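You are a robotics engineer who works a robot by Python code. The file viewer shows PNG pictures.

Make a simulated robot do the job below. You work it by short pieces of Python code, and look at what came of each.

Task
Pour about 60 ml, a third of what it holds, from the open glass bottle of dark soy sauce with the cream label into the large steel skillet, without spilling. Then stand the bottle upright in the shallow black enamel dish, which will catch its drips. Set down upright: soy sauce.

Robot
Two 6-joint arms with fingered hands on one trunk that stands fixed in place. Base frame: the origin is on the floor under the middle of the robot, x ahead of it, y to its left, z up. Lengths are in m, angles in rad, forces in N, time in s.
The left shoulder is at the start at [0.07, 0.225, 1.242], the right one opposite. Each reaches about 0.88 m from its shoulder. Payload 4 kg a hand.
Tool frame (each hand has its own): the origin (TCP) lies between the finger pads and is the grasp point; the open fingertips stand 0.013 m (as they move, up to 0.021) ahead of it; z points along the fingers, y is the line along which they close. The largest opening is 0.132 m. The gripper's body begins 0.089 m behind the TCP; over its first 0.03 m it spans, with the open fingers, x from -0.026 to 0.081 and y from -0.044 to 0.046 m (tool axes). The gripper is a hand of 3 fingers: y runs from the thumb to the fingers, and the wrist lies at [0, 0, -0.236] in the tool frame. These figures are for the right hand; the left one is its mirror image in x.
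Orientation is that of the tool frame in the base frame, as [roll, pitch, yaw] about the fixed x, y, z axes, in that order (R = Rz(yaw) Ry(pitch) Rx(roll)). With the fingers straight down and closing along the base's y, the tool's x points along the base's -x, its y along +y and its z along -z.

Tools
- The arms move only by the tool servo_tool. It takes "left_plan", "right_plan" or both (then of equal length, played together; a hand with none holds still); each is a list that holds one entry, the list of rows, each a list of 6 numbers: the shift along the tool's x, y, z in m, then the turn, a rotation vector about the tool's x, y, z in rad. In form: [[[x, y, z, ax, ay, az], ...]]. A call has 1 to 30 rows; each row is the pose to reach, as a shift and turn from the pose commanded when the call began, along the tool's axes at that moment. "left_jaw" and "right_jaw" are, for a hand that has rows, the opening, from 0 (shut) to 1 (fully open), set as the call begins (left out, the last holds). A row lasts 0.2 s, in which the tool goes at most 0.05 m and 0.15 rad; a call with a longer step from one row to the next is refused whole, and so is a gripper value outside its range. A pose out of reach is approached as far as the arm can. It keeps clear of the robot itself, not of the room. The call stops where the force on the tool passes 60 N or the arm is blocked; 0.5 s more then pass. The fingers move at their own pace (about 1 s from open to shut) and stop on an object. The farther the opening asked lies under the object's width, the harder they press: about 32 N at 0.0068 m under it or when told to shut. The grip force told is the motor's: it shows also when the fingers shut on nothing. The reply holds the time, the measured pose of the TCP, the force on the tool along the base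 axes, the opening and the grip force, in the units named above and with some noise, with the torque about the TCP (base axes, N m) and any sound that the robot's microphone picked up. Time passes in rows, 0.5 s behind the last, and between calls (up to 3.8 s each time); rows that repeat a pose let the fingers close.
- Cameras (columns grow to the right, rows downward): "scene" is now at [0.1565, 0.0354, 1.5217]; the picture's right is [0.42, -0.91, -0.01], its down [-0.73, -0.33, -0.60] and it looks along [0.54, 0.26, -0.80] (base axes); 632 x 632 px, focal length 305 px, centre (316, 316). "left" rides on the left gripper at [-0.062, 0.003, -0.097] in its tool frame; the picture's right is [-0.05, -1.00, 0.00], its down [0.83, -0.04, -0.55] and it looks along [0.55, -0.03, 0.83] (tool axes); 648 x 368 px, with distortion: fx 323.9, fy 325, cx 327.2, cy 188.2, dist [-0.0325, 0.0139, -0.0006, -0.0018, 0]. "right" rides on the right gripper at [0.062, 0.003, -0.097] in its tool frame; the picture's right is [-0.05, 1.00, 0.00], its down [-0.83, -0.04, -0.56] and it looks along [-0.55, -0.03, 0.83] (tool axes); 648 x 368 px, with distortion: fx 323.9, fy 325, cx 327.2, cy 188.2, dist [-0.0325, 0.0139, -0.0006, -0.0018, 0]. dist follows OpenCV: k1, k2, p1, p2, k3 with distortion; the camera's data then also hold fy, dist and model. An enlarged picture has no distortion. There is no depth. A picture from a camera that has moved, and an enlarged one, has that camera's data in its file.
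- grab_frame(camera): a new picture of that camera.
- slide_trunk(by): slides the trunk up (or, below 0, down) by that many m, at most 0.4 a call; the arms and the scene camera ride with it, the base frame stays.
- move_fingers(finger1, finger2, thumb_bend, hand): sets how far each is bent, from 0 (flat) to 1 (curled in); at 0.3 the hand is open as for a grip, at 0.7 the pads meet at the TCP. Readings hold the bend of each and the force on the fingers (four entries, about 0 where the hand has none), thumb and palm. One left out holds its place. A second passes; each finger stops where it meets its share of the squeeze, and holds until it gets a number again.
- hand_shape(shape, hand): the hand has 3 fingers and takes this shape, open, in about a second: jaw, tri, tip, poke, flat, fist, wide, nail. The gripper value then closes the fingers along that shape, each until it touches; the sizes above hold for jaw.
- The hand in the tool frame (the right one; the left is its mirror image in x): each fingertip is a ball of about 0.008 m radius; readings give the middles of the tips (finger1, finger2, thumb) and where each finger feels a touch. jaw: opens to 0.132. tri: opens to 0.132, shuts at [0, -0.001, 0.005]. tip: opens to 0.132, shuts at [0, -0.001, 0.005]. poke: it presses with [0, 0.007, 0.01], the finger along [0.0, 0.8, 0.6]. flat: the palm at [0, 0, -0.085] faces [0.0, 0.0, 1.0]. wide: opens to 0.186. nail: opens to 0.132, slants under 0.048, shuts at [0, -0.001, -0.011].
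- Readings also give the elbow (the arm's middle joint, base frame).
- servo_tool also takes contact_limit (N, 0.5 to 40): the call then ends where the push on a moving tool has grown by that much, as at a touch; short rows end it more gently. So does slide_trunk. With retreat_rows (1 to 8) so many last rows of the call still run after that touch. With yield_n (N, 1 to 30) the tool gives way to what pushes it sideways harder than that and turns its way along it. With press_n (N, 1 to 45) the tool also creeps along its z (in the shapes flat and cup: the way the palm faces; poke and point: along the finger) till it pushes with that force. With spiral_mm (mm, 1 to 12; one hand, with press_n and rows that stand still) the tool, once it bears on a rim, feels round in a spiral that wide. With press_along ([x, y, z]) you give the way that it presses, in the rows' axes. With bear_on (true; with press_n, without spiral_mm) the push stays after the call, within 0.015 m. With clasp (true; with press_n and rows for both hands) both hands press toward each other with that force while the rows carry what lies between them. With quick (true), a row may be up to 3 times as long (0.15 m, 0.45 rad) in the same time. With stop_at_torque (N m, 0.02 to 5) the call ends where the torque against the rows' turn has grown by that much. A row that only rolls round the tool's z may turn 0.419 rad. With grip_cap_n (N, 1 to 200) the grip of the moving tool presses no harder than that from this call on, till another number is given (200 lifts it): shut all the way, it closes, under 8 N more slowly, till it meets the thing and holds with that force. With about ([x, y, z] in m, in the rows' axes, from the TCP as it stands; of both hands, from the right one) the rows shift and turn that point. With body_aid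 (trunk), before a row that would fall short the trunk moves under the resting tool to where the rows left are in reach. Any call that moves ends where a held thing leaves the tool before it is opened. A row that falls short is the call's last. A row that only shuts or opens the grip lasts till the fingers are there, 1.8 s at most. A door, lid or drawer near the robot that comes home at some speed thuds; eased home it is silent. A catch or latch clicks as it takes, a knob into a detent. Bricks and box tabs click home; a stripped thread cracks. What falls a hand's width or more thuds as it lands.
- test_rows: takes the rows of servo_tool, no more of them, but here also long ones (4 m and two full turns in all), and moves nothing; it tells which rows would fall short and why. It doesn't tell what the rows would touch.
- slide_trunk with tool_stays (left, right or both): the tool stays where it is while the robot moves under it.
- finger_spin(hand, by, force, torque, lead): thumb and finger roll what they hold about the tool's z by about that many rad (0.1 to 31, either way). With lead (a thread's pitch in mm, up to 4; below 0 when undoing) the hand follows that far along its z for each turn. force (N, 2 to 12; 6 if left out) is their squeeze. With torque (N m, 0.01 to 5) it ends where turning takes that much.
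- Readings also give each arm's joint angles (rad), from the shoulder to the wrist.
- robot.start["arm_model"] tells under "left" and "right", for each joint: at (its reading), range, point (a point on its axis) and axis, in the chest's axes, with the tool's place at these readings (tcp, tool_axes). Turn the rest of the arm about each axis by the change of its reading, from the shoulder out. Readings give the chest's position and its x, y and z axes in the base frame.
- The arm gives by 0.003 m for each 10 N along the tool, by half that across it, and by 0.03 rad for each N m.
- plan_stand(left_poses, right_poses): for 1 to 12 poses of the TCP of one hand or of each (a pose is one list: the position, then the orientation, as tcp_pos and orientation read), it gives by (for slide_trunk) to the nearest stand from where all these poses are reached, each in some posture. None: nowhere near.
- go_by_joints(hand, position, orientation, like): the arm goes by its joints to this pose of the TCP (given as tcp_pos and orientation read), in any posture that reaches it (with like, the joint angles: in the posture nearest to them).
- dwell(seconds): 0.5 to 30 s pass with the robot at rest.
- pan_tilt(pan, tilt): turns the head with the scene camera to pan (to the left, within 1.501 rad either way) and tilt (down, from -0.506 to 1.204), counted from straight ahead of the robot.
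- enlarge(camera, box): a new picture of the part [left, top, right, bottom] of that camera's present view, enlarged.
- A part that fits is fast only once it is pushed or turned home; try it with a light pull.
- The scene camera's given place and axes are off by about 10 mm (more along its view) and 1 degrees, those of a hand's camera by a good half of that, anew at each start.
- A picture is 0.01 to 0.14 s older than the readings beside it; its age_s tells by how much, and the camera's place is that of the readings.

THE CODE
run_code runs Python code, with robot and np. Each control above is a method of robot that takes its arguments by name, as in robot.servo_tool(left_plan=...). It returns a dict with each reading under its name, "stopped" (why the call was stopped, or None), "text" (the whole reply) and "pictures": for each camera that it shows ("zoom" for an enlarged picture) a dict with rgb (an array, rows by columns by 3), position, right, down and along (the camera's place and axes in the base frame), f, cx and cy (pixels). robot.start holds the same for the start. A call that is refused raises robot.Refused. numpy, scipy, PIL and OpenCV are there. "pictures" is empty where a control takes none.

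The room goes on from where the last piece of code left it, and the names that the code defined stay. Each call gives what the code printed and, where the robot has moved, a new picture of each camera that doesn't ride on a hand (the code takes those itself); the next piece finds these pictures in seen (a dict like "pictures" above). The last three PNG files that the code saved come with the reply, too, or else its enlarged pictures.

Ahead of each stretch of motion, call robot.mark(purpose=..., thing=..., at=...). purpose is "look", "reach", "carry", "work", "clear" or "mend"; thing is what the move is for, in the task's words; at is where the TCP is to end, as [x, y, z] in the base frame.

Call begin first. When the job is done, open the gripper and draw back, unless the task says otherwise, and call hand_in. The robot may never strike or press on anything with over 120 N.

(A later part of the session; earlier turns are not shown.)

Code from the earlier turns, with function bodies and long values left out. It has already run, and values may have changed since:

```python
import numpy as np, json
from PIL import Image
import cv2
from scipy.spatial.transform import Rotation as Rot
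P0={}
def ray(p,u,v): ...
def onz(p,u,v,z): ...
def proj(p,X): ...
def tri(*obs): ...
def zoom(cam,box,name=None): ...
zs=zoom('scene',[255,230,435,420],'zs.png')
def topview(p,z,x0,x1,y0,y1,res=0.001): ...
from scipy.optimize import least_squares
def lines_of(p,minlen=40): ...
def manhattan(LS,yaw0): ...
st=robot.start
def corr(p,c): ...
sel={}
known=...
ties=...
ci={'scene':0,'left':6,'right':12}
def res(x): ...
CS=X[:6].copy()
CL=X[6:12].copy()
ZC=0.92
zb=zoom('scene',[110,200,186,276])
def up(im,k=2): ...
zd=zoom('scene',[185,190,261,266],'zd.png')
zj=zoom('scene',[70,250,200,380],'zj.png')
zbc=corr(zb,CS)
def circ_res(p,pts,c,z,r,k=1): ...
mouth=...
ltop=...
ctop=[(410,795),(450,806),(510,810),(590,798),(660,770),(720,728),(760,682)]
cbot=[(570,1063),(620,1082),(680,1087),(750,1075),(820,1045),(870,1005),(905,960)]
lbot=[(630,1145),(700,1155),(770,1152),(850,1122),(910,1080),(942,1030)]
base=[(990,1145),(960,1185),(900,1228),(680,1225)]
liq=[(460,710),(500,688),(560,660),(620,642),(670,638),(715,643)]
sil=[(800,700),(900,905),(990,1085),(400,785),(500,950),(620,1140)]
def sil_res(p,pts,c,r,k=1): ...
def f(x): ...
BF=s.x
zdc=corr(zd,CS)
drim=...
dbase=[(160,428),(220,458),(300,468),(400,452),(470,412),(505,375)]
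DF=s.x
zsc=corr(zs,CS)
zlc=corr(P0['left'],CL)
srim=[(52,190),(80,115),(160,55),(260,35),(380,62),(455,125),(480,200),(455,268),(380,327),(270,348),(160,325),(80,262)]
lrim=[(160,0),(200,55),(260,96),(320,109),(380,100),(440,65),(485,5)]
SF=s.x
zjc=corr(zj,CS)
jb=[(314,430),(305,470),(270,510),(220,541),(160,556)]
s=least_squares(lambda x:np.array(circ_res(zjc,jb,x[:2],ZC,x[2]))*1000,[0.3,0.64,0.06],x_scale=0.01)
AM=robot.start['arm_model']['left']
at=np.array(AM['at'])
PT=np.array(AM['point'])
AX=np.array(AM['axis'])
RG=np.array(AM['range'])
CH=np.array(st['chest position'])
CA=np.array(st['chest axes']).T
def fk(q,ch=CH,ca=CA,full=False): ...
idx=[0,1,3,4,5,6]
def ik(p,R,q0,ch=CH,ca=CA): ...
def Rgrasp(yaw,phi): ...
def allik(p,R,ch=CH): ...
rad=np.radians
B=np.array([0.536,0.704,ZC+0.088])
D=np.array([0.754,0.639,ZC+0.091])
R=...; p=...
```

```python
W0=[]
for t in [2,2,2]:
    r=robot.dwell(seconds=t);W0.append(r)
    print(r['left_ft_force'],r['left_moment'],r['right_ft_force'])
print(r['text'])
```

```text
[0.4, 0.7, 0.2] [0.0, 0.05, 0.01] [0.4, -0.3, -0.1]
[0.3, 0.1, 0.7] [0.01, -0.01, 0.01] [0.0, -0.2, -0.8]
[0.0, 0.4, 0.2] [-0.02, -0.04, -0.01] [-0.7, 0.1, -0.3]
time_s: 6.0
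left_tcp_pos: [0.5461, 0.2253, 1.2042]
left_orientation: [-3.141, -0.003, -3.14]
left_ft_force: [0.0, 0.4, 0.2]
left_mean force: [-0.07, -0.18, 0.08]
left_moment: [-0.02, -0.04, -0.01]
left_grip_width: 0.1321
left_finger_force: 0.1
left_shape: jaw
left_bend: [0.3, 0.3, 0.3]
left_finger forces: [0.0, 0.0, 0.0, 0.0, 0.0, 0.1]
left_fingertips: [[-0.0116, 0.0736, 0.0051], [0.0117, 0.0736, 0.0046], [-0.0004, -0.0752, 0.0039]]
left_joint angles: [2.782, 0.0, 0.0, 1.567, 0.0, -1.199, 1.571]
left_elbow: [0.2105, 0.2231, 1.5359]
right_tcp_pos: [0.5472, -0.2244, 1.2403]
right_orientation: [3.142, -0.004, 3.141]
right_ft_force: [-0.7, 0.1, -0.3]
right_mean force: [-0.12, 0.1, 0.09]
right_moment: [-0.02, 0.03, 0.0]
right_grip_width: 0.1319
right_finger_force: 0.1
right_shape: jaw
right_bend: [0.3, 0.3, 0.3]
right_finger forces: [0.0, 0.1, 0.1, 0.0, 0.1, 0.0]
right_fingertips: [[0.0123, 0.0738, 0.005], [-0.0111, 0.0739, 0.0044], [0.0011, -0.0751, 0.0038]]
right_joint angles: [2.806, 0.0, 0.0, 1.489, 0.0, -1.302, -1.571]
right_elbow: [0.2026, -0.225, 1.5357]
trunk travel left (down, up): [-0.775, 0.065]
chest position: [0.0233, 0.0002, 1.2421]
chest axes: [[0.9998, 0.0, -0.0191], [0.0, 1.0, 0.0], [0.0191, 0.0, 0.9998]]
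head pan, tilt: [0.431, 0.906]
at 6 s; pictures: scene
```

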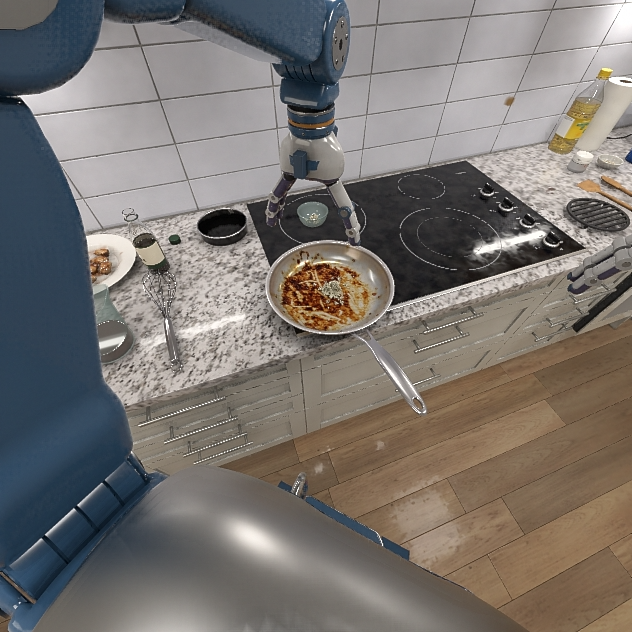

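```python
print([w['left_mean force'] for w in W0],[w['right_mean force'] for w in W0])
CA=Rot.from_euler('y',0.0368).as_matrix();CH=np.array(st['left_tcp_pos'])-CA@np.array(AM['tcp']);CH[1]=0;print(CH)
PHI=rad(24);YG=rad(58)
Rg=Rgrasp(YG,PHI);B=np.array([0.536,0.704,ZC+0.088])
pre=B-0.125*Rg[:,2]+np.array([0,0,0.008])
qg,e=ik(B,Rg,[2.4,1.1,0,1.6,0.4,0.9,0.6],CH,CA);print(qg,e,fk(qg,CH,CA,True)[2][[3,5]])
qp,e=ik(pre,Rg,qg,CH,CA);print(pre,qp,e,fk(qp,CH,CA,True)[2][[3,5]])
q0=np.array(st['left_joint angles'])
for s in np.linspace(0,1,11):
    p,R,pts=fk(q0+(qp-q0)*s,CH,CA,True);print(round(s,1),p,R[:,2],pts[3],pts[5])
print(robot.plan_stand(left_poses=[list(pre)+list(Rot.from_matrix(Rg).as_euler('xyz')),list(B)+list(Rot.from_matrix(Rg).as_euler('xyz')),list(D)+list(Rot.from_matrix(Rgrasp(rad(42),PHI)).as_euler('xyz'))])['text'])
# profile of the bottle from its outline
silL=[(290,372),(300,415),(312,480),(322,560),(333,640),(352,700),(385,765)]
silR=[(470,310),(485,338),(540,385),(600,445),(660,497),(710,545),(740,590),(775,660)]
hs=np.arange(0.10,0.187,0.005);c=BF[:2]
for h in hs:
    def dd(S):
        S=np.array(S,float);t=np.linspace(0,len(S)-1,200);U=np.stack([np.interp(t,range(len(S)),S[:,i]) for i in (0,1)],1)
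        return min(np.linalg.norm(onz(zbc,(u+.5)/2-.5,(v+.5)/2-.5,ZC+h)[:2]-c) for u,v in U)
    print(round(h,3),round(dd(silL),4),round(dd(silR),4))
```

```text
[[0.03, -0.05, -0.05], [-0.08, 0.22, -0.07], [-0.07, -0.18, 0.08]] [[-0.05, 0.01, -0.12], [-0.01, -0.05, -0.08], [-0.12, 0.1, 0.09]]
[0.048 0.    1.24 ]
[2.578 1.348 0.    1.725 0.286 1.04  0.482] 4.946240050560328e-11 [[0.158 0.54  1.283]
 [0.422 0.521 1.104]]
[0.475 0.607 1.067] [2.883 1.571 0.    2.137 0.265 1.603 0.223] 0.027099928886128253 [[0.123 0.548 1.231]
 [0.396 0.403 1.154]]
0.0 [0.547 0.225 1.205] [ 0.001  0.    -1.   ] [0.24  0.225 1.529] [0.547 0.225 1.442]
0.1 [0.594 0.242 1.198] [ 0.237 -0.15  -0.96 ] [0.236 0.275 1.526] [0.538 0.278 1.425]
0.2 [0.636 0.266 1.2  ] [ 0.466 -0.24  -0.852] [0.229 0.325 1.517] [0.526 0.323 1.402]
0.3 [0.67  0.301 1.207] [ 0.668 -0.252 -0.701] [0.219 0.371 1.5  ] [0.512 0.361 1.373]
0.4 [0.69  0.348 1.214] [ 0.824 -0.181 -0.537] [0.208 0.415 1.476] [0.496 0.39  1.341]
0.5 [0.696 0.402 1.214] [ 0.92  -0.038 -0.391] [0.195 0.453 1.446] [0.479 0.411 1.306]
0.6 [0.685 0.46  1.204] [ 0.946  0.155 -0.286] [0.181 0.486 1.41 ] [0.461 0.424 1.271]
0.7 [0.657 0.515 1.181] [ 0.899  0.368 -0.238] [0.167 0.512 1.37 ] [0.444 0.428 1.238]
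0.8 [0.613 0.56  1.148] [ 0.785  0.569 -0.246] [0.152 0.532 1.326] [0.427 0.426 1.206]
0.9 [0.556 0.589 1.106] [ 0.613  0.73  -0.302] [0.137 0.544 1.28 ] [0.411 0.417 1.178]
1.0 [0.491 0.599 1.063] [ 0.4    0.831 -0.386] [0.123 0.548 1.231] [0.396 0.403 1.154]
by: None
0.1 0.0285 0.0284
0.105 0.0282 0.0284
0.11 0.0276 0.0279
0.115 0.0266 0.0267
0.12 0.0252 0.0251
0.125 0.0235 0.0234
0.13 0.0217 0.0216
0.135 0.02 0.02
0.14 0.0182 0.0186
0.145 0.0166 0.0171
0.15 0.015 0.0153
0.155 0.0136 0.0135
0.16 0.0123 0.0133
0.165 0.014 0.015
0.17 0.0199 0.0206
0.175 0.0273 0.0278
0.18 0.0353 0.0357
0.185 0.0436 0.0439
at 6 s; pictures: scene
```

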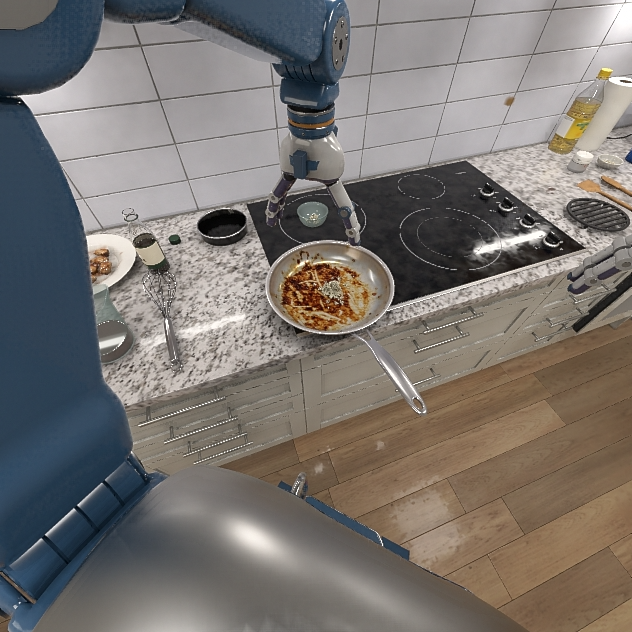

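```python
PHI=rad(25)
def pose(p,R): return [float(a) for a in list(p)+list(Rot.from_matrix(R).as_euler('xyz'))]
for yaw in [66,72,78,84,90]:
    Rg=Rgrasp(rad(yaw),PHI);q=[2.2,0.8,0,1.6,0.7,1.0,0.8]
    print('yaw',yaw)
    ps=[]
    for nm,p in [('grasp',B),('pre',B-0.12*Rg[:,2]),('lift',B+[0,0,0.08])]:
        qq,e=ik(p,Rg,q,CH,CA);print('  ',nm,qq,round(e,4),fk(qq,CH,CA,True)[2][[3,5]].ravel());ps.append(pose(p,Rg))
    print('  ',robot.plan_stand(left_poses=ps)['text'])
for yaw in [25,35,45,55]:
    R=Rgrasp(rad(yaw),PHI)
    print('dish',yaw,[ik(D+[0,0,dz],R,[1.8,0.5,0,0.9,0.7,0.3,0.8],CH,CA) for dz in (0,0.07)],robot.plan_stand(left_poses=[pose(D,R),pose(D+[0,0,0.07],R)])['text'])
# retained volume against tilt
def profile(wall=0.0023,base=0.004):
    h=np.array([base,0.100,0.105,0.11,0.115,0.12,0.125,0.13,0.135,0.14,0.145,0.15,0.155,0.16,0.1858])
    ro=np.array([0.0285,0.0285,0.0284,0.0279,0.0268,0.0253,0.0236,0.0219,0.0202,0.0185,0.0169,0.0152,0.0138,0.0133,0.0133])
    hh=np.linspace(base,h[-1],400);w=np.interp(hh,[0,0.11,0.16],[wall,wall,0.0016])
    return hh,np.interp(hh,h,ro)-w
def vol(th,head=0,wall=0.0023,base=0.004):
    hh,r=profile(wall,base)
    s=(hh[-1]-hh)*np.cos(th)/np.sin(th)-r[-1]+head/np.sin(th)
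    s=np.clip(s/r,-1,1);A=r*r*(np.arcsin(s)+s*np.sqrt(1-s*s)+np.pi/2)
    return np.trapezoid(A,hh)*1e6
hh,r_=profile();print('capacity',np.trapezoid(np.pi*r_**2,hh)*1e6,'now',np.pi*r_[0]**2*(0.0872-0.004)*1e6)
for t in range(70,92,1): print(t,[round(vol(rad(t),h),1) for h in (0,0.001,0.002,0.004)])
```

```text
yaw 66
   grasp [2.404 1.091 0.    1.675 0.514 1.069 0.702] 0.0 [0.218 0.511 1.327 0.449 0.508 1.108]
   pre [2.786 1.368 0.    2.102 0.434 1.526 0.445] 0.0 [0.145 0.541 1.289 0.405 0.409 1.159]
   lift [2.767 1.269 0.    1.746 0.548 1.192 0.325] 0.0 [0.158 0.533 1.317 0.449 0.508 1.188]
   by: 0.0
yaw 72
   grasp [2.317 0.96  0.    1.623 0.677 1.085 0.787] 0.0 [0.252 0.489 1.34  0.47  0.5   1.108]
   pre [2.566 0.944 0.    2.019 0.737 1.401 0.804] 0.0 [0.224 0.486 1.38  0.436 0.397 1.159]
   lift [2.617 1.073 0.    1.694 0.708 1.187 0.502] 0.0 [0.199 0.508 1.356 0.47  0.5   1.188]
   by: 0.0
yaw 78
   grasp [2.245 0.854 0.    1.556 0.844 1.094 0.827] 0.0 [0.28  0.468 1.345 0.491 0.494 1.108]
   pre [2.458 0.736 0.    1.917 0.955 1.328 0.916] 0.0 [0.271 0.442 1.403 0.469 0.388 1.159]
   lift [2.513 0.937 0.    1.628 0.863 1.191 0.594] 0.0 [0.233 0.485 1.374 0.491 0.494 1.188]
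   by: 0.0
yaw 84
   grasp [2.179 0.768 0.    1.475 1.013 1.103 0.832] 0.0 [0.303 0.449 1.344 0.514 0.491 1.108]
   pre [2.374 0.598 0.    1.798 1.151 1.282 0.938] 0.0 [0.304 0.407 1.407 0.502 0.383 1.159]
   lift [2.427 0.832 0.    1.548 1.018 1.198 0.639] 0.0 [0.261 0.463 1.381 0.514 0.491 1.188]
   by: -0.1
yaw 90
   grasp [2.115 0.697 0.    1.379 1.18  1.117 0.811] 0.0 [0.323 0.432 1.338 0.536 0.49  1.108]
   pre [2.296 0.503 0.    1.662 1.333 1.264 0.908] 0.0 [0.328 0.381 1.4   0.536 0.381 1.159]
   lift [2.348 0.748 0.    1.455 1.17  1.212 0.65 ] 0.0 [0.286 0.445 1.381 0.536 0.49  1.188]
   by: -0.1
dish 25 [(array([ 1.971,  0.7  ,  0.   ,  1.066, -0.328,  0.303,  1.568]), np.float64(1.3500423605806561e-08)), (array([ 2.175,  0.738,  0.   ,  1.146, -0.095,  0.208,  1.23 ]), np.float64(1.4202488694361505e-10))] by: -0.1
dish 35 [(array([1.96 , 0.623, 0.   , 1.08 , 0.306, 0.365, 1.098]), np.float64(4.481095108489118e-12)), (array([2.153, 0.656, 0.   , 1.159, 0.538, 0.332, 0.767]), np.float64(8.760589679340935e-15))] by: -0.1
dish 45 [(array([1.918, 0.538, 0.   , 1.029, 0.779, 0.456, 0.805]), np.float64(6.719396284761248e-09)), (array([2.102, 0.565, 0.   , 1.111, 0.919, 0.461, 0.571]), np.float64(2.2340272664720185e-14))] by: -0.1
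dish 55 [(array([1.846, 0.456, 0.   , 0.906, 1.181, 0.562, 0.574]), np.float64(1.1197116419855609e-08)), (array([2.025, 0.477, 0.   , 0.998, 1.245, 0.588, 0.422]), np.float64(2.15600036611221e-13))] by: None
capacity 295.20097388099765 now 179.4220364460308
70 [np.float64(268.7), np.float64(271.7), np.float64(274.6), np.float64(280.0)]
71 [np.float64(265.1), np.float64(268.4), np.float64(271.6), np.float64(277.5)]
72 [np.float64(261.1), np.float64(264.7), np.float64(268.2), np.float64(274.6)]
73 [np.float64(256.6), np.float64(260.5), np.float64(264.2), np.float64(271.3)]
74 [np.float64(251.3), np.float64(255.6), np.float64(259.7), np.float64(267.4)]
75 [np.float64(245.3), np.float64(250.0), np.float64(254.4), np.float64(262.9)]
76 [np.float64(238.3), np.float64(243.4), np.float64(248.3), np.float64(257.6)]
77 [np.float64(230.1), np.float64(235.7), np.float64(241.1), np.float64(251.4)]
78 [np.float64(220.5), np.float64(226.7), np.float64(232.7), np.float64(244.0)]
79 [np.float64(209.1), np.float64(215.9), np.float64(222.5), np.float64(235.2)]
80 [np.float64(196.7), np.float64(203.8), np.float64(210.8), np.float64(224.6)]
81 [np.float64(183.6), np.float64(190.9), np.float64(198.1), np.float64(212.6)]
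82 [np.float64(169.9), np.float64(177.4), np.float64(184.8), np.float64(199.7)]
83 [np.float64(156.0), np.float64(163.5), np.float64(171.1), np.float64(186.3)]
84 [np.float64(141.8), np.float64(149.4), np.float64(157.0), np.float64(172.4)]
85 [np.float64(127.7), np.float64(135.2), np.float64(142.8), np.float64(158.3)]
86 [np.float64(113.5), np.float64(120.9), np.float64(128.5), np.float64(144.0)]
87 [np.float64(99.5), np.float64(106.8), np.float64(114.3), np.float64(129.7)]
88 [np.float64(85.8), np.float64(92.9), np.float64(100.3), np.float64(115.4)]
89 [np.float64(72.5), np.float64(79.3), np.float64(86.5), np.float64(101.3)]
90 [np.float64(59.6), np.float64(66.2), np.float64(73.1), np.float64(87.5)]
91 [np.float64(47.5), np.float64(53.6), np.float64(60.2), np.float64(74.1)]
at 6 s; pictures: scene
```

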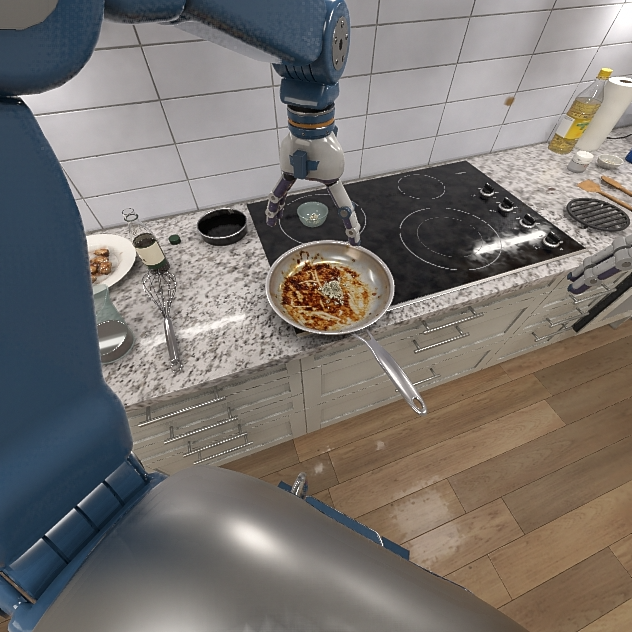

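```python
YG=rad(76);Rg=Rgrasp(YG,PHI)
pre=B-0.125*Rg[:,2]+np.array([0,0,0.004])
qp,e=ik(pre,Rg,[2.5,0.8,0,1.9,0.9,1.3,0.9],CH,CA);print(pre,qp,e)
for s in np.linspace(0,1,11):
    p,R,pts=fk(q0+(qp-q0)*s,CH,CA,True)
    tips=[p+R@np.array(t) for t in [(0,0.082,0.013),(0,-0.084,0.013)]]
    print(round(s,1),p,R[:,2],'tips',tips[0],tips[1],'dist to bottle',round(min(np.linalg.norm(t[:2]-B[:2]) for t in tips),3))
```

```text
[0.509 0.594 1.065] [2.509 0.789 0.    1.969 0.897 1.359 0.886] 1.637670441394043e-11
0.0 [0.547 0.225 1.205] [ 0.001  0.    -1.   ] tips [0.547 0.307 1.192] [0.547 0.141 1.192] dist to bottle 0.397
0.1 [0.593 0.219 1.186] [ 0.193 -0.137 -0.972] tips [0.596 0.299 1.162] [0.596 0.134 1.186] dist to bottle 0.41
0.2 [0.637 0.225 1.177] [ 0.384 -0.219 -0.897] tips [0.64  0.301 1.145] [0.644 0.141 1.186] dist to bottle 0.416
0.3 [0.675 0.245 1.173] [ 0.562 -0.227 -0.796] tips [0.676 0.32  1.136] [0.689 0.163 1.189] dist to bottle 0.409
0.4 [0.703 0.282 1.169] [ 0.707 -0.156 -0.69 ] tips [0.7   0.355 1.13 ] [0.726 0.203 1.191] dist to bottle 0.385
0.5 [0.717 0.333 1.161] [ 0.801 -0.016 -0.598] tips [0.705 0.405 1.122] [0.751 0.259 1.186] dist to bottle 0.344
0.6 [0.713 0.393 1.148] [ 0.829  0.175 -0.531] tips [0.689 0.462 1.109] [0.759 0.326 1.173] dist to bottle 0.286
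0.7 [0.689 0.455 1.128] [ 0.78   0.387 -0.492] tips [0.651 0.52  1.093] [0.748 0.399 1.151] dist to bottle 0.217
0.8 [0.645 0.514 1.105] [ 0.653  0.592 -0.472] tips [0.592 0.571 1.077] [0.716 0.471 1.122] dist to bottle 0.144
0.9 [0.583 0.561 1.083] [ 0.459  0.763 -0.455] tips [0.516 0.607 1.064] [0.663 0.535 1.09 ] dist to bottle 0.099
1.0 [0.509 0.594 1.065] [ 0.219  0.879 -0.423] tips [0.432 0.625 1.059] [0.593 0.585 1.059] dist to bottle 0.13
at 6 s; pictures: none, as the robot has not moved
```

```python
robot.mark(purpose='reach',thing='glass bottle of soy sauce',at=[float(a) for a in B])
pp=pose(pre,Rg)
r=robot.go_by_joints(hand='left',position=pp[:3],orientation=pp[3:],like=[float(a) for a in qp])
print(r['text']);last=r
L1=robot.grab_frame(camera='left')['pictures']['left'];Image.fromarray(up(L1['rgb'])).save('l1.png')
```

```text
time_s: 9.4
left_tcp_pos: [0.5104, 0.5926, 1.0635]
left_orientation: [3.141, 1.136, -1.815]
left_ft_force: [-0.3, -0.7, 0.1]
left_moment: [0.0, -0.01, 0.0]
left_grip_width: 0.1321
left_finger_force: 0.0
left_shape: jaw
left_bend: [0.3, 0.3, 0.3]
left_finger forces: [0.0, 0.0, 0.0, 0.0, 0.0, 0.0]
left_fingertips: [[-0.0116, 0.0736, 0.0051], [0.0117, 0.0736, 0.0046], [-0.0004, -0.0752, 0.0039]]
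left_joint angles: [2.498, 0.771, 0.0, 1.962, 0.906, 1.347, 0.897]
left_elbow: [0.2335, 0.4478, 1.4068]
right_tcp_pos: [0.5474, -0.2244, 1.2403]
right_orientation: [3.142, -0.004, 3.141]
right_ft_force: [1.0, -0.1, -0.2]
right_moment: [0.02, 0.02, 0.04]
right_grip_width: 0.1319
right_finger_force: 0.0
right_shape: jaw
right_bend: [0.3, 0.3, 0.3]
right_finger forces: [0.0, 0.0, 0.0, 0.1, 0.0, 0.0]
right_fingertips: [[0.0123, 0.0738, 0.005], [-0.0111, 0.0739, 0.0044], [0.0011, -0.0751, 0.0038]]
right_joint angles: [2.806, 0.0, 0.0, 1.487, 0.0, -1.304, -1.571]
right_elbow: [0.2077, -0.2289, 1.5382]
trunk travel left (down, up): [-0.775, 0.065]
chest position: [0.0232, 0.0003, 1.2421]
chest axes: [[0.9998, 0.0, -0.0191], [0.0, 1.0, -0.0001], [0.0191, 0.0001, 0.9998]]
head pan, tilt: [0.431, 0.906]
at 9 s; pictures: scene, l1.png
```

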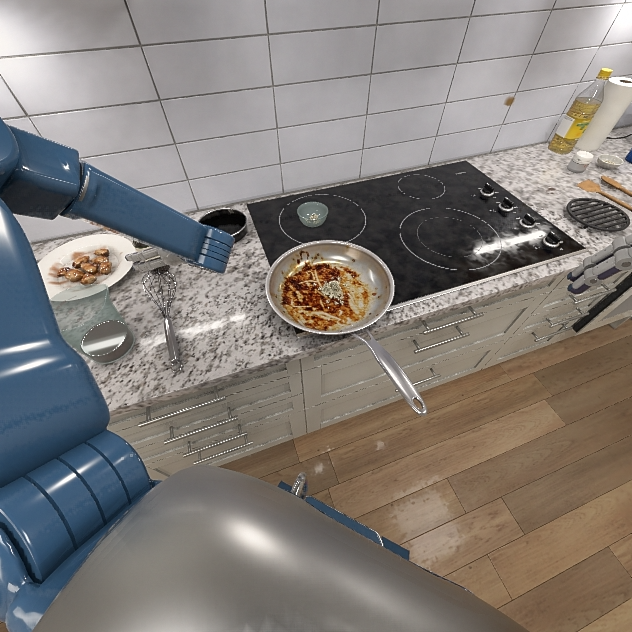

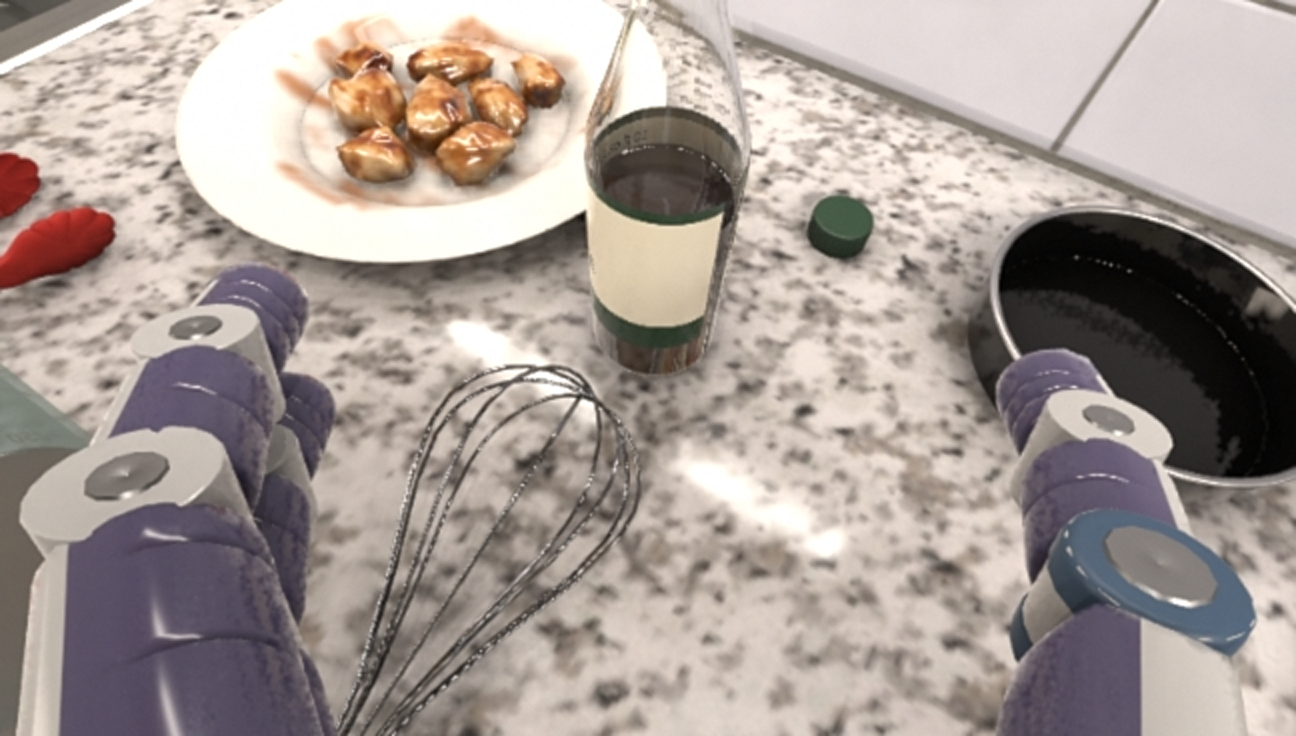

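```python
zlb=zoom('left',[220,0,460,200]);Image.fromarray(up(zlb['rgb'])).save('zlb.png')
zld=zoom('left',[400,60,648,260]);Image.fromarray(up(zld['rgb'])).save('zld.png')
LS1=sum([lines_of(zoom('left',b),50) for b in [[324,0,648,184],[0,0,200,110]]],[])
print(zlb['rgb'].shape,zld['rgb'].shape,len(LS1))
```

```text
(372, 648, 3) (372, 648, 3) 55
at 9 s; pictures: zlb.png, zld.png
```

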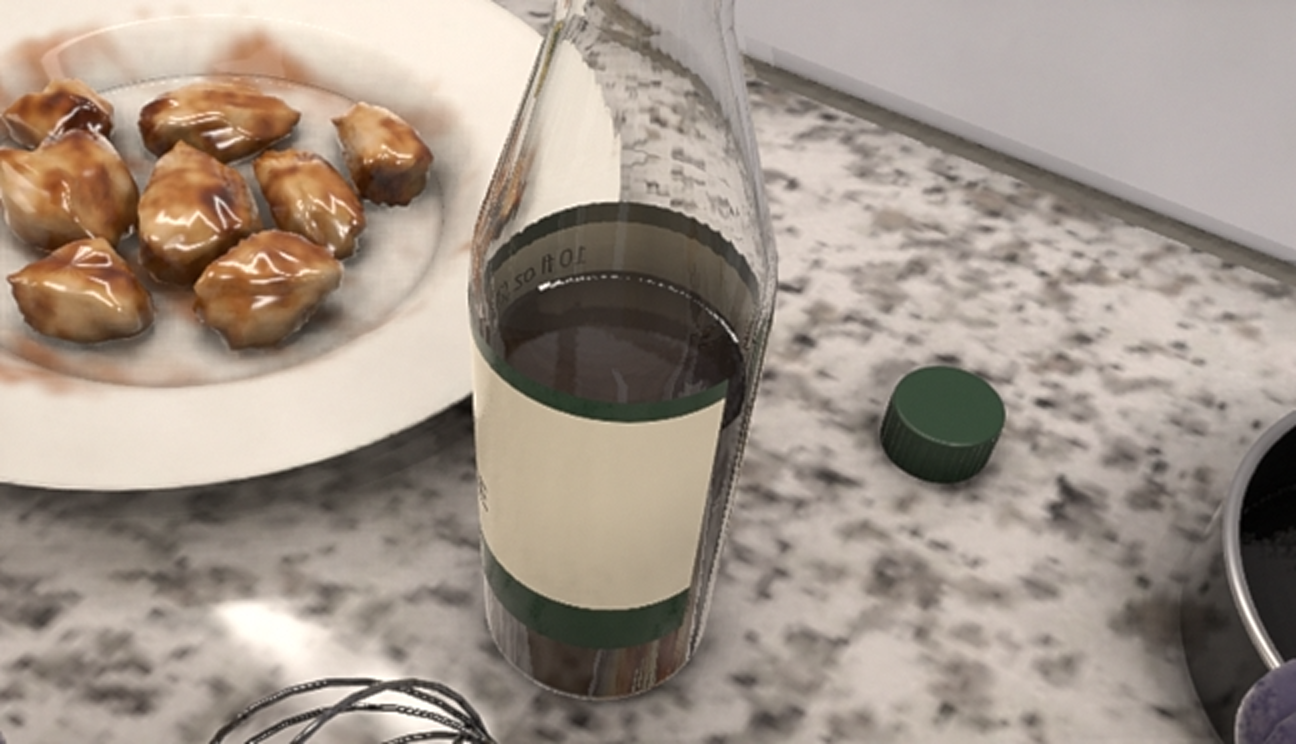

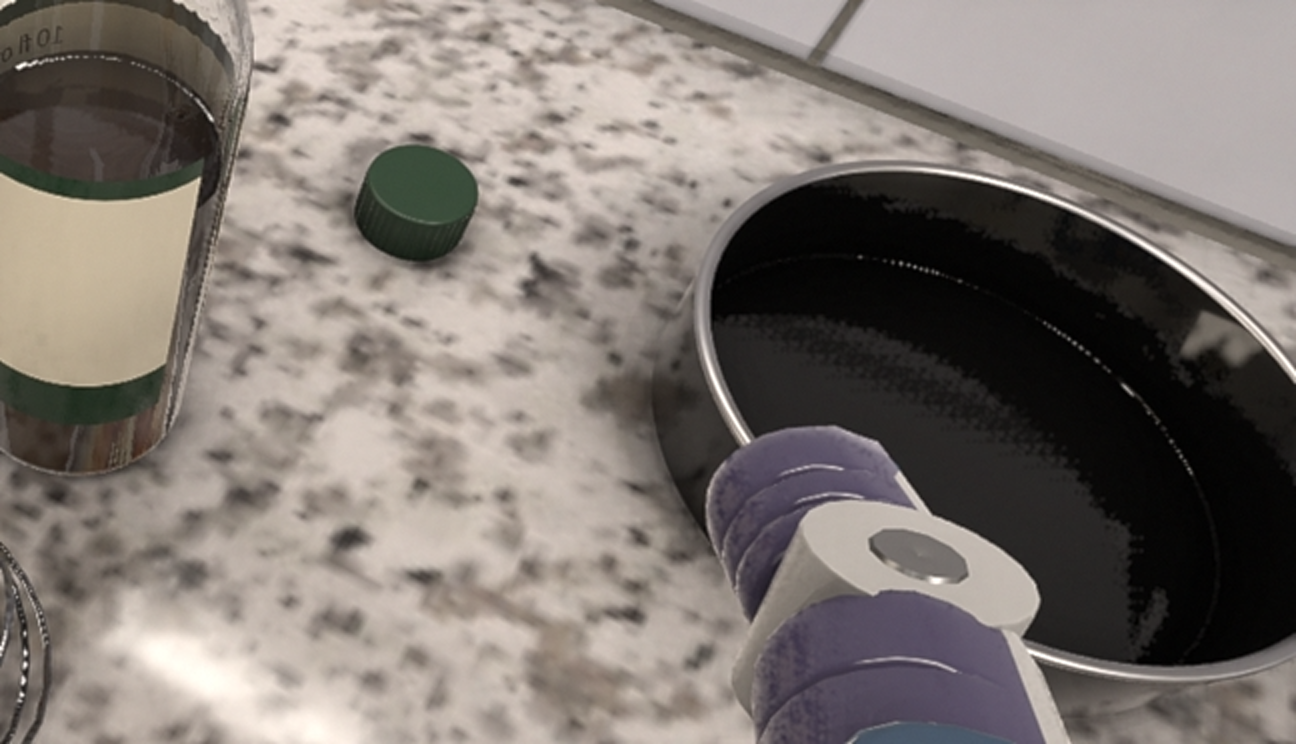

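```python
def corrc(p,c):
    M=np.stack([p['right'],p['down'],p['along']],1);U,_,Vt=np.linalg.svd(M);M=U@Vt
    q=dict(p);q['position']=np.array(p['position'])+M@c[:3];M2=M@Rot.from_rotvec(c[3:6]).as_matrix()
    q['right'],q['down'],q['along']=M2.T;return q
def Mof(p): return np.stack([p['right'],p['down'],p['along']],1)
h2=lambda u,v:((u+.5)/2-.5,(v+.5)/2-.5)
ties2=ties+[[('scene',zb,*h2(1063,632)),('left',zlb,*h2(948,405))],[('scene',zb,*h2(760,682)),('left',zlb,*h2(724,398))],[('scene',zb,*h2(905,960)),('left',zlb,*h2(690,588))],[('scene',zd,112,164),('left',zld,*h2(814,64))],[('scene',zj,430,112),('left',L1,*h2(590,397))]]
l_ltop=[(485,340),(530,378),(580,398),(630,404),(690,394),(727,378),(500,250),(560,210),(620,202),(690,217),(740,255)]
l_ctop=[(480,352),(530,396),(580,416),(630,422),(690,413),(724,398)]
l_cbot=[(484,538),(520,580),(570,604),(620,610),(660,603),(690,588)]
l_lbot=[(490,590),(530,630),(580,648),(630,647),(682,624)]
l_base=[(505,655),(550,688),(600,698),(650,688),(685,664)]
l_liq=[(545,286),(580,276),(620,275),(660,284),(700,303),(730,332)]
l_sil=[(473,400),(482,560),(748,420),(722,550)]
l_drim=[(693,310),(715,235),(780,180),(890,160),(1030,185),(1170,252),(1270,340),(710,395),(1100,678),(1190,685),(1280,666)]
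l_dbase=[(652,390),(662,460),(690,520)]
tipsL=np.array(last['left_fingertips'])@Rot.from_euler('xyz',last['left_orientation']).as_matrix().T+last['left_tcp_pos']
known2=known+[('left',L1,*h2(254,316),tipsL[0]),('left',L1,*h2(1050,400),tipsL[2])]
N1=np.array([l[0] for l in LS1]);W1=np.array([l[1] for l in LS1]);D1=np.abs(N1@Rot.from_euler('z',rad(45)).as_matrix());ok=D1.min(1)<0.02
sel2=[('scene',P0['scene'],*sel['scene']),('left',P0['left'],*sel['left']),('right',P0['right'],*sel['right']),('left',L1,N1[ok],W1[ok],D1.argmin(1)[ok])]
def res2(x):
    C={k:x[i:i+6] for k,i in ci.items()};r=[]
    for cam in C:
        s=1 if cam=='scene' else 0.55
        r+=list(C[cam][:3]/(np.array([0.005,0.005,0.009])*s))+list(C[cam][3:]/(0.011*s))
    R=Rot.from_euler('z',x[18]).as_matrix()
    for cam,p,N,W,k in sel2:
        dR=Mof(corrc(p,C[cam]))@Mof(p).T
        r+=list(((N@dR.T)@R)[np.arange(len(N)),k]*W/0.001)
    for cam,p,u,v,Xk in known2:
        o,d=ray(corrc(p,C[cam]),u,v);r+=list(np.cross(d,Xk-o)/0.002)
    hz=[]
    for t in ties2:
        Xt,e=tri(*[(corrc(p,C[cam]),u,v) for cam,p,u,v in t]);r.append(e[0]/0.0008);hz.append(Xt[2])
    zc=x[19];r+=[(hz[3]-zc-0.004)/0.01,(hz[4]-zc-0.004)/0.01,(hz[1]-zc-0.01)/0.005,(hz[9]-zc-0.003)/0.003]
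    b=x[20:30];c=b[:2];Rr=b[2];S=corrc(zb,C['scene']);L=corrc(zlb,C['left'])
    g=circ_res(S,mouth,c,zc+b[3],b[4],2)
    for ps,pl,h,rr in [(ltop,l_ltop,b[5],Rr),(ctop,l_ctop,b[6],Rr),(cbot,l_cbot,b[7],Rr),(lbot,l_lbot,b[8],Rr),(base,l_base,0.001,Rr-0.001),(liq,l_liq,b[9],Rr-0.0025)]:
        g+=circ_res(S,ps,c,zc+h,rr,2)+circ_res(L,pl,c,zc+h,rr,2)
    g+=sil_res(S,sil,c,Rr,2)+sil_res(L,l_sil,c,Rr,2)
    d=x[30:35];S=corrc(zd,C['scene']);L=corrc(zld,C['left'])
    g+=circ_res(S,drim,d[:2],zc+d[2],d[3])+circ_res(S,dbase,d[:2],zc,d[4])+circ_res(L,l_drim,d[:2],zc+d[2],d[3],2)+circ_res(L,l_dbase,d[:2],zc,d[4],2)
    k=x[35:39]
    g+=circ_res(corrc(zs,C['scene']),srim,k[:2],k[2],k[3])+circ_res(corrc(P0['left'],C['left']),lrim,k[:2],k[2],k[3])
    return np.r_[r,np.array(g)/0.001]
x0=np.r_[np.zeros(18),rad(45),0.92,BF,DF,SF]
sol=least_squares(res2,x0,loss='soft_l1',x_scale=0.01,max_nfev=40);X2=sol.x
np.set_printoptions(precision=4)
for cam,i in ci.items(): print(cam,(X2[i:i+3]*1000).round(1),np.degrees(X2[i+3:i+6]).round(2))
print('yaw',np.degrees(X2[18]),'counter',X2[19]);print('bottle',X2[20:30]);print('dish',X2[30:35]);print('skillet',X2[35:39])
CC={k:X2[i:i+6] for k,i in ci.items()}
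for t in ties2: print(tri(*[(corrc(p,CC[cam]),u,v) for cam,p,u,v in t]))
for cam,p,u,v,Xk in known2: print(proj(corrc(p,CC[cam]),Xk),u,v)
```

```text
scene [ 1.5 -1.1 -0.2] [ 0.35 -0.11 -0.42]
left [-2.7 -4.1 -4.8] [0.51 0.24 0.36]
right [-2.   1.8 -1.3] [ 0.12 -0.9   0.7 ]
yaw 44.85735603822635 counter 0.9119283193821333
bottle [0.5446 0.7134 0.0287 0.1873 0.0135 0.1029 0.0986 0.041  0.0252 0.0872]
dish [0.7645 0.6461 0.0329 0.0775 0.0729]
skillet [0.6531 0.2318 0.9677 0.159 ]
(array([0.5201, 0.0848, 0.9796]), [0.0018286938060878633, 0.001828693806087834])
(array([0.5678, 0.2378, 0.9197]), [0.00026463848566703733, 0.0002646384856670889])
(array([ 1.1236, -0.3811,  0.9303]), [0.0006842738589055173, 0.0006842738589055173])
(array([ 1.0752, -0.2511,  0.9232]), [0.0001300234986924926, 0.00013002349869217528])
(array([ 1.218 , -0.1085,  0.9233]), [0.00010515250412389864, 0.00010515250412422561])
(array([0.4046, 0.5492, 0.9375]), [0.0009912273169720859, 0.0009912273169719829])
(array([0.6601, 0.7573, 0.9239]), [0.0004346197782292718, 0.00043461977822906764])
(array([0.5589, 0.6889, 1.0095]), [4.883653868532258e-06, 4.8836538686143304e-06])
(array([0.5583, 0.6876, 0.9529]), [0.0003409251400290712, 0.0003409251400291407])
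(array([0.8253, 0.7979, 0.9118]), [0.0005673458663259179, 0.0005673458663258699])
(array([0.5044, 0.6581, 0.9544]), [0.0006019058615241196, 0.0006019058615238937])
[[147.3388 287.1784]] 150 286
[[112.4998 323.6708]] 113 323
[[548.0405 421.3228]] 547 425
[[197.1412 456.7074]] 185 462
[[192.6375 359.3873]] 180 366
[[128.7287 155.7872]] 126.75 157.75
[[518.7198 197.4111]] 524.75 199.75
at 9 s; pictures: none, as the robot has not moved
```

```python
ZC=X2[19];BC=X2[20:22].copy();DC=X2[30:32].copy();SC=X2[35:37].copy();HG=0.086;HB=X2[23]
B=np.array([*BC,ZC+HG])
cmd=(pre.copy(),Rg.copy())
def rows_of(path,c=None):
    p0,R0=c or cmd
    return [[float(a) for a in np.r_[R0.T@(p-p0),Rot.from_matrix(R0.T@R).as_rotvec()]] for p,R in path]
def steps(path,c=None):
    pr=[c or cmd]+list(path)
    return max(np.linalg.norm(b[0]-a[0]) for a,b in zip(pr,pr[1:])),max(Rot.from_matrix(a[1].T@b[1]).magnitude() for a,b in zip(pr,pr[1:]))
def ss(t): t=np.clip(t,0,1);return t*t*(3-2*t)
UT=np.array([-np.cos(PHI),0,-np.sin(PHI)])
def Rpour(yaw,roll): return Rgrasp(yaw,PHI)@Rot.from_euler('z',roll).as_matrix()
def roll_for(th): return np.arccos((np.cos(th)-np.sin(PHI)**2)/np.cos(PHI)**2)
YP=rad(8);YD=rad(42)
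def pourpose(th):
    R=Rpour(YP,roll_for(th));u=R@UT
    p=np.array([*SC,0])-(HB-HG)*u;p[2]=0.994+HG*np.cos(th)+0.0287*np.sin(th);return p,R
D=np.array([*DC,ZC+HG+0.003])
route=[(B,Rg),(B+[0,0,0.09],Rg),(np.array([0.61,0.56,1.09]),Rpour(rad(50),0)),(np.array([0.66,0.42,1.085]),Rpour(rad(25),rad(30))),pourpose(rad(60)),pourpose(rad(76)),pourpose(rad(88)),pourpose(rad(60)),(np.array([0.69,0.36,1.085]),Rpour(rad(14),rad(20))),(np.array([0.73,0.5,1.08]),Rpour(rad(28),0)),(D+[0,0,0.06],Rpour(YD,0)),(D-[0,0,0.012],Rpour(YD,0)),(D-0.12*Rpour(YD,0)[:,2],Rpour(YD,0))]
q=np.array(last['left_joint angles'])
for p,R in route:
    q,e=ik(p,R,q,CH,CA);print(p,q,round(e,4))
print(robot.test_rows(left_plan=[rows_of(route)])['text'])
```

```text
[0.5446 0.7134 0.9979] [2.199  0.8519 0.     1.5069 0.816  1.0349 0.8352] 0.0
[0.5446 0.7134 1.0879] [2.5049 0.9475 0.     1.5932 0.8411 1.1398 0.567 ] 0.0
[0.61 0.56 1.09] [2.5521 0.7733 0.     1.912  0.6353 1.0247 0.727 ] 0.0
[0.66  0.42  1.085] [2.5053 0.5191 0.     2.0239 0.3458 0.8343 0.4757] 0.0
[0.6648 0.3187 1.0619] [2.4346 0.3421 0.     2.0919 0.0344 0.8311 0.1102] 0.0
[0.6759 0.3274 1.0427] [ 2.3632  0.354   0.      2.0279 -0.0021  0.834  -0.1931] 0.0
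[0.6857 0.3276 1.0257] [ 2.2978  0.3282  0.      1.9731 -0.0153  0.841  -0.405 ] 0.0
[0.6648 0.3187 1.0619] [2.4346 0.3421 0.     2.0919 0.0344 0.8311 0.1102] 0.0
[0.69  0.36  1.085] [2.4627 0.3819 0.     1.982  0.1719 0.73   0.8259] 0.0
[0.73 0.5  1.08] [2.3392 0.5475 0.     1.6258 0.381  0.5962 0.9449] 0.0
[0.7645 0.6461 1.0609] [2.0205 0.572  0.     1.0248 0.8381 0.3784 0.642 ] 0.0
[0.7645 0.6461 0.9889] [1.8163 0.5392 0.     0.9111 0.692  0.373  0.8935] 0.0
[0.6836 0.5733 1.0516] [2.3023 0.6533 0.     1.6192 0.5238 0.7484 0.8676] 0.0
every row is in reach
left fingertips at the last pose, as now bent (base frame): [[0.641, 0.635, 1.06], [0.634, 0.628, 1.039], [0.737, 0.52, 1.05]]
at 9 s; pictures: scene
```

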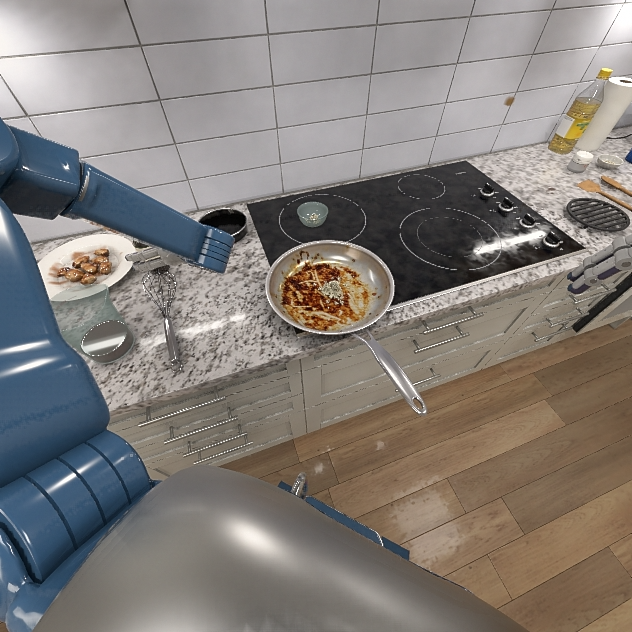

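```python
def meas(r): return np.array(r['left_tcp_pos']),Rot.from_euler('xyz',r['left_orientation']).as_matrix()
def go(path,**kw):
    global cmd,last
    r=robot.servo_tool(left_plan=[rows_of(path)],**kw);last=r
    cmd=(path[-1][0].copy(),path[-1][1].copy()) if not r['stopped'] else meas(r)
    p,R=meas(r)
    print('t',r['time_s'],'stop',r['stopped'],'p',p,'err',(p-path[-1][0]).round(4),np.degrees(Rot.from_matrix(R@path[-1][1].T).as_rotvec()).round(2),'F',r['left_ft_force'],r.get('left_mean force'),'w',r['left_grip_width'],r['left_finger_force'],[l for l in r['text'].split('\n') if 'sound' in l or 'heard' in l or 'short' in l])
    return r
robot.mark(purpose='reach',thing='glass bottle of soy sauce',at=[float(a) for a in B])
n=7
path=[(pre+(B-pre)*ss((i+1)/n),Rg) for i in range(n)];print(steps(path))
r=go(path,left_jaw=0.78)
print(r['text'])
L2=robot.grab_frame(camera='left')['pictures']['left']
def draw_bottle(p,im,basep,u,k=2,hs=(0.001,0.0252,0.041,0.0986,0.1029)):
    a=np.cross(u,[0.3,0.5,0.1]);a/=np.linalg.norm(a);b=np.cross(u,a);t=np.linspace(0,2*np.pi,60)
    for h in hs:
        for x,y in proj(p,basep+h*u+0.0287*(np.outer(np.cos(t),a)+np.outer(np.sin(t),b))): cv2.circle(im,(int((x+.5)*k),int((y+.5)*k)),1,(255,0,0),-1)
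    return im
Image.fromarray(draw_bottle(corrc(L2,CC['left']),up(L2['rgb']),np.array([*BC,ZC]),np.array([0,0,1.]))).save('l2.png')
```

```text
(np.float64(0.030104228349794503), 0.0)
t 12.0 stop None p [0.5445 0.714  0.9965] err [-0.0001  0.0006 -0.0014] [-0.04 -0.03 -0.02] F [0.5, -0.3, 0.3] None w 0.1027 0.1 []
time_s: 12.0
left_tcp_pos: [0.5445, 0.714, 0.9965]
left_orientation: [-3.14, 1.134, -1.814]
left_ft_force: [0.5, -0.3, 0.3]
left_moment: [-0.01, 0.0, 0.01]
left_grip_width: 0.1027
left_finger_force: 0.1
left_shape: jaw
left_bend: [0.39, 0.39, 0.39]
left_finger forces: [0.0, 0.0, 0.1, 0.1, 0.0, 0.0]
left_fingertips: [[-0.0118, 0.0593, 0.0061], [0.0117, 0.059, 0.0057], [0.0, -0.0607, 0.004]]
left_joint angles: [2.194, 0.848, 0.0, 1.503, 0.815, 1.03, 0.84]
left_elbow: [0.2634, 0.4676, 1.3426]
right_tcp_pos: [0.5472, -0.2243, 1.2404]
right_orientation: [3.142, -0.004, 3.141]
right_ft_force: [0.2, -0.5, -0.6]
right_moment: [-0.01, 0.03, 0.01]
right_grip_width: 0.1319
right_finger_force: 0.0
right_shape: jaw
right_bend: [0.3, 0.3, 0.3]
right_finger forces: [0.1, 0.0, 0.0, 0.0, 0.1, 0.0]
right_fingertips: [[0.0123, 0.0738, 0.005], [-0.0111, 0.0739, 0.0044], [0.0011, -0.0751, 0.0038]]
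right_joint angles: [2.806, 0.0, 0.0, 1.487, 0.0, -1.304, -1.571]
right_elbow: [0.2077, -0.2289, 1.5382]
left joints allow a turn about the tool's z of: [3.84, -2.094]
trunk travel left (down, up): [-0.775, 0.065]
chest position: [0.023, 0.0004, 1.2422]
chest axes: [[0.9998, 0.0, -0.0189], [0.0, 1.0, -0.0001], [0.0189, 0.0001, 0.9998]]
head pan, tilt: [0.433, 0.906]
at 12 s; pictures: scene, l2.png
```

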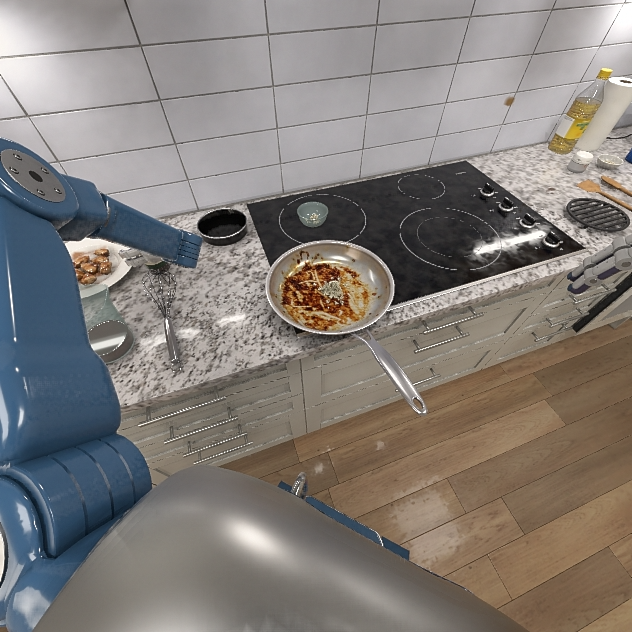

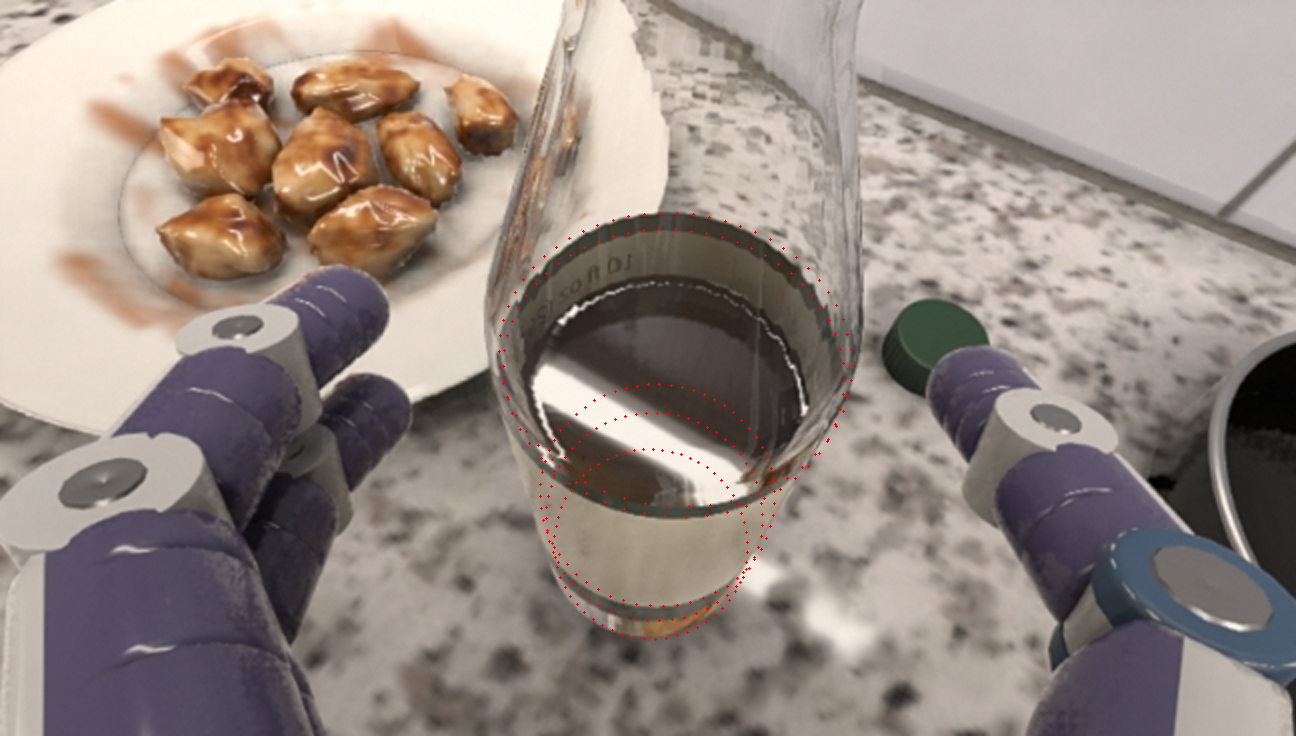

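```python
zg0=zoom('left',[200,60,470,340])
r=go([(B,Rg)],left_jaw=0.0)
print(r['text'])
L3=robot.grab_frame(camera='left')['pictures']['left']
Image.fromarray(draw_bottle(corrc(L3,CC['left']),up(L3['rgb']),np.array([*BC,ZC]),np.array([0,0,1.]))).save('l3.png')
```

```text
t 14.8 stop None p [0.5447 0.7139 0.9968] err [ 0.0001  0.0005 -0.0011] [-0.02  0.02  0.04] F [-1.9, 0.3, 1.2] [-0.35, 0.09, 0.03] w 0.0502 31.7 []
time_s: 14.8
left_tcp_pos: [0.5447, 0.7139, 0.9968]
left_orientation: [3.141, 1.134, -1.815]
left_ft_force: [-1.9, 0.3, 1.2]
left_mean force: [-0.35, 0.09, 0.03]
left_moment: [-0.01, 0.0, 0.05]
left_grip_width: 0.0502
left_finger_force: 31.7
left_shape: jaw
left_bend: [0.59, 0.57, 0.52]
left_finger forces: [15.1, 15.4, 0.0, 0.0, 29.0, 0.1]
left_fingertips: [[-0.0121, 0.0271, 0.004], [0.0126, 0.0302, 0.0039], [-0.0003, -0.037, 0.0031]]
left_touch: [[-0.0116, 0.0232, 0.0031], [0.0106, 0.025, 0.0051], [0.0001, -0.0325, 0.0025]]
left_joint angles: [2.192, 0.848, 0.0, 1.501, 0.817, 1.03, 0.838]
left_elbow: [0.2634, 0.4676, 1.3426]
right_tcp_pos: [0.5472, -0.2244, 1.2404]
right_orientation: [3.142, -0.002, 3.141]
right_ft_force: [-0.3, 0.0, 0.6]
right_mean force: [-0.06, -0.08, -0.04]
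right_moment: [0.02, 0.01, 0.01]
right_grip_width: 0.1319
right_finger_force: 0.3
right_shape: jaw
right_bend: [0.3, 0.3, 0.3]
right_finger forces: [0.0, 0.0, 0.0, 0.0, 0.1, 0.0]
right_fingertips: [[0.0123, 0.0738, 0.005], [-0.0111, 0.0739, 0.0044], [0.0011, -0.0751, 0.0038]]
right_joint angles: [2.806, 0.0, 0.0, 1.487, 0.0, -1.304, -1.571]
right_elbow: [0.2028, -0.2247, 1.5354]
left joints allow a turn about the tool's z of: [3.84, -2.094]
trunk travel left (down, up): [-0.775, 0.065]
chest position: [0.023, 0.0003, 1.2421]
chest axes: [[0.9998, 0.0, -0.0189], [0.0, 1.0, -0.0001], [0.0189, 0.0001, 0.9998]]
head pan, tilt: [0.431, 0.906]
at 15 s; pictures: scene, l3.png
```

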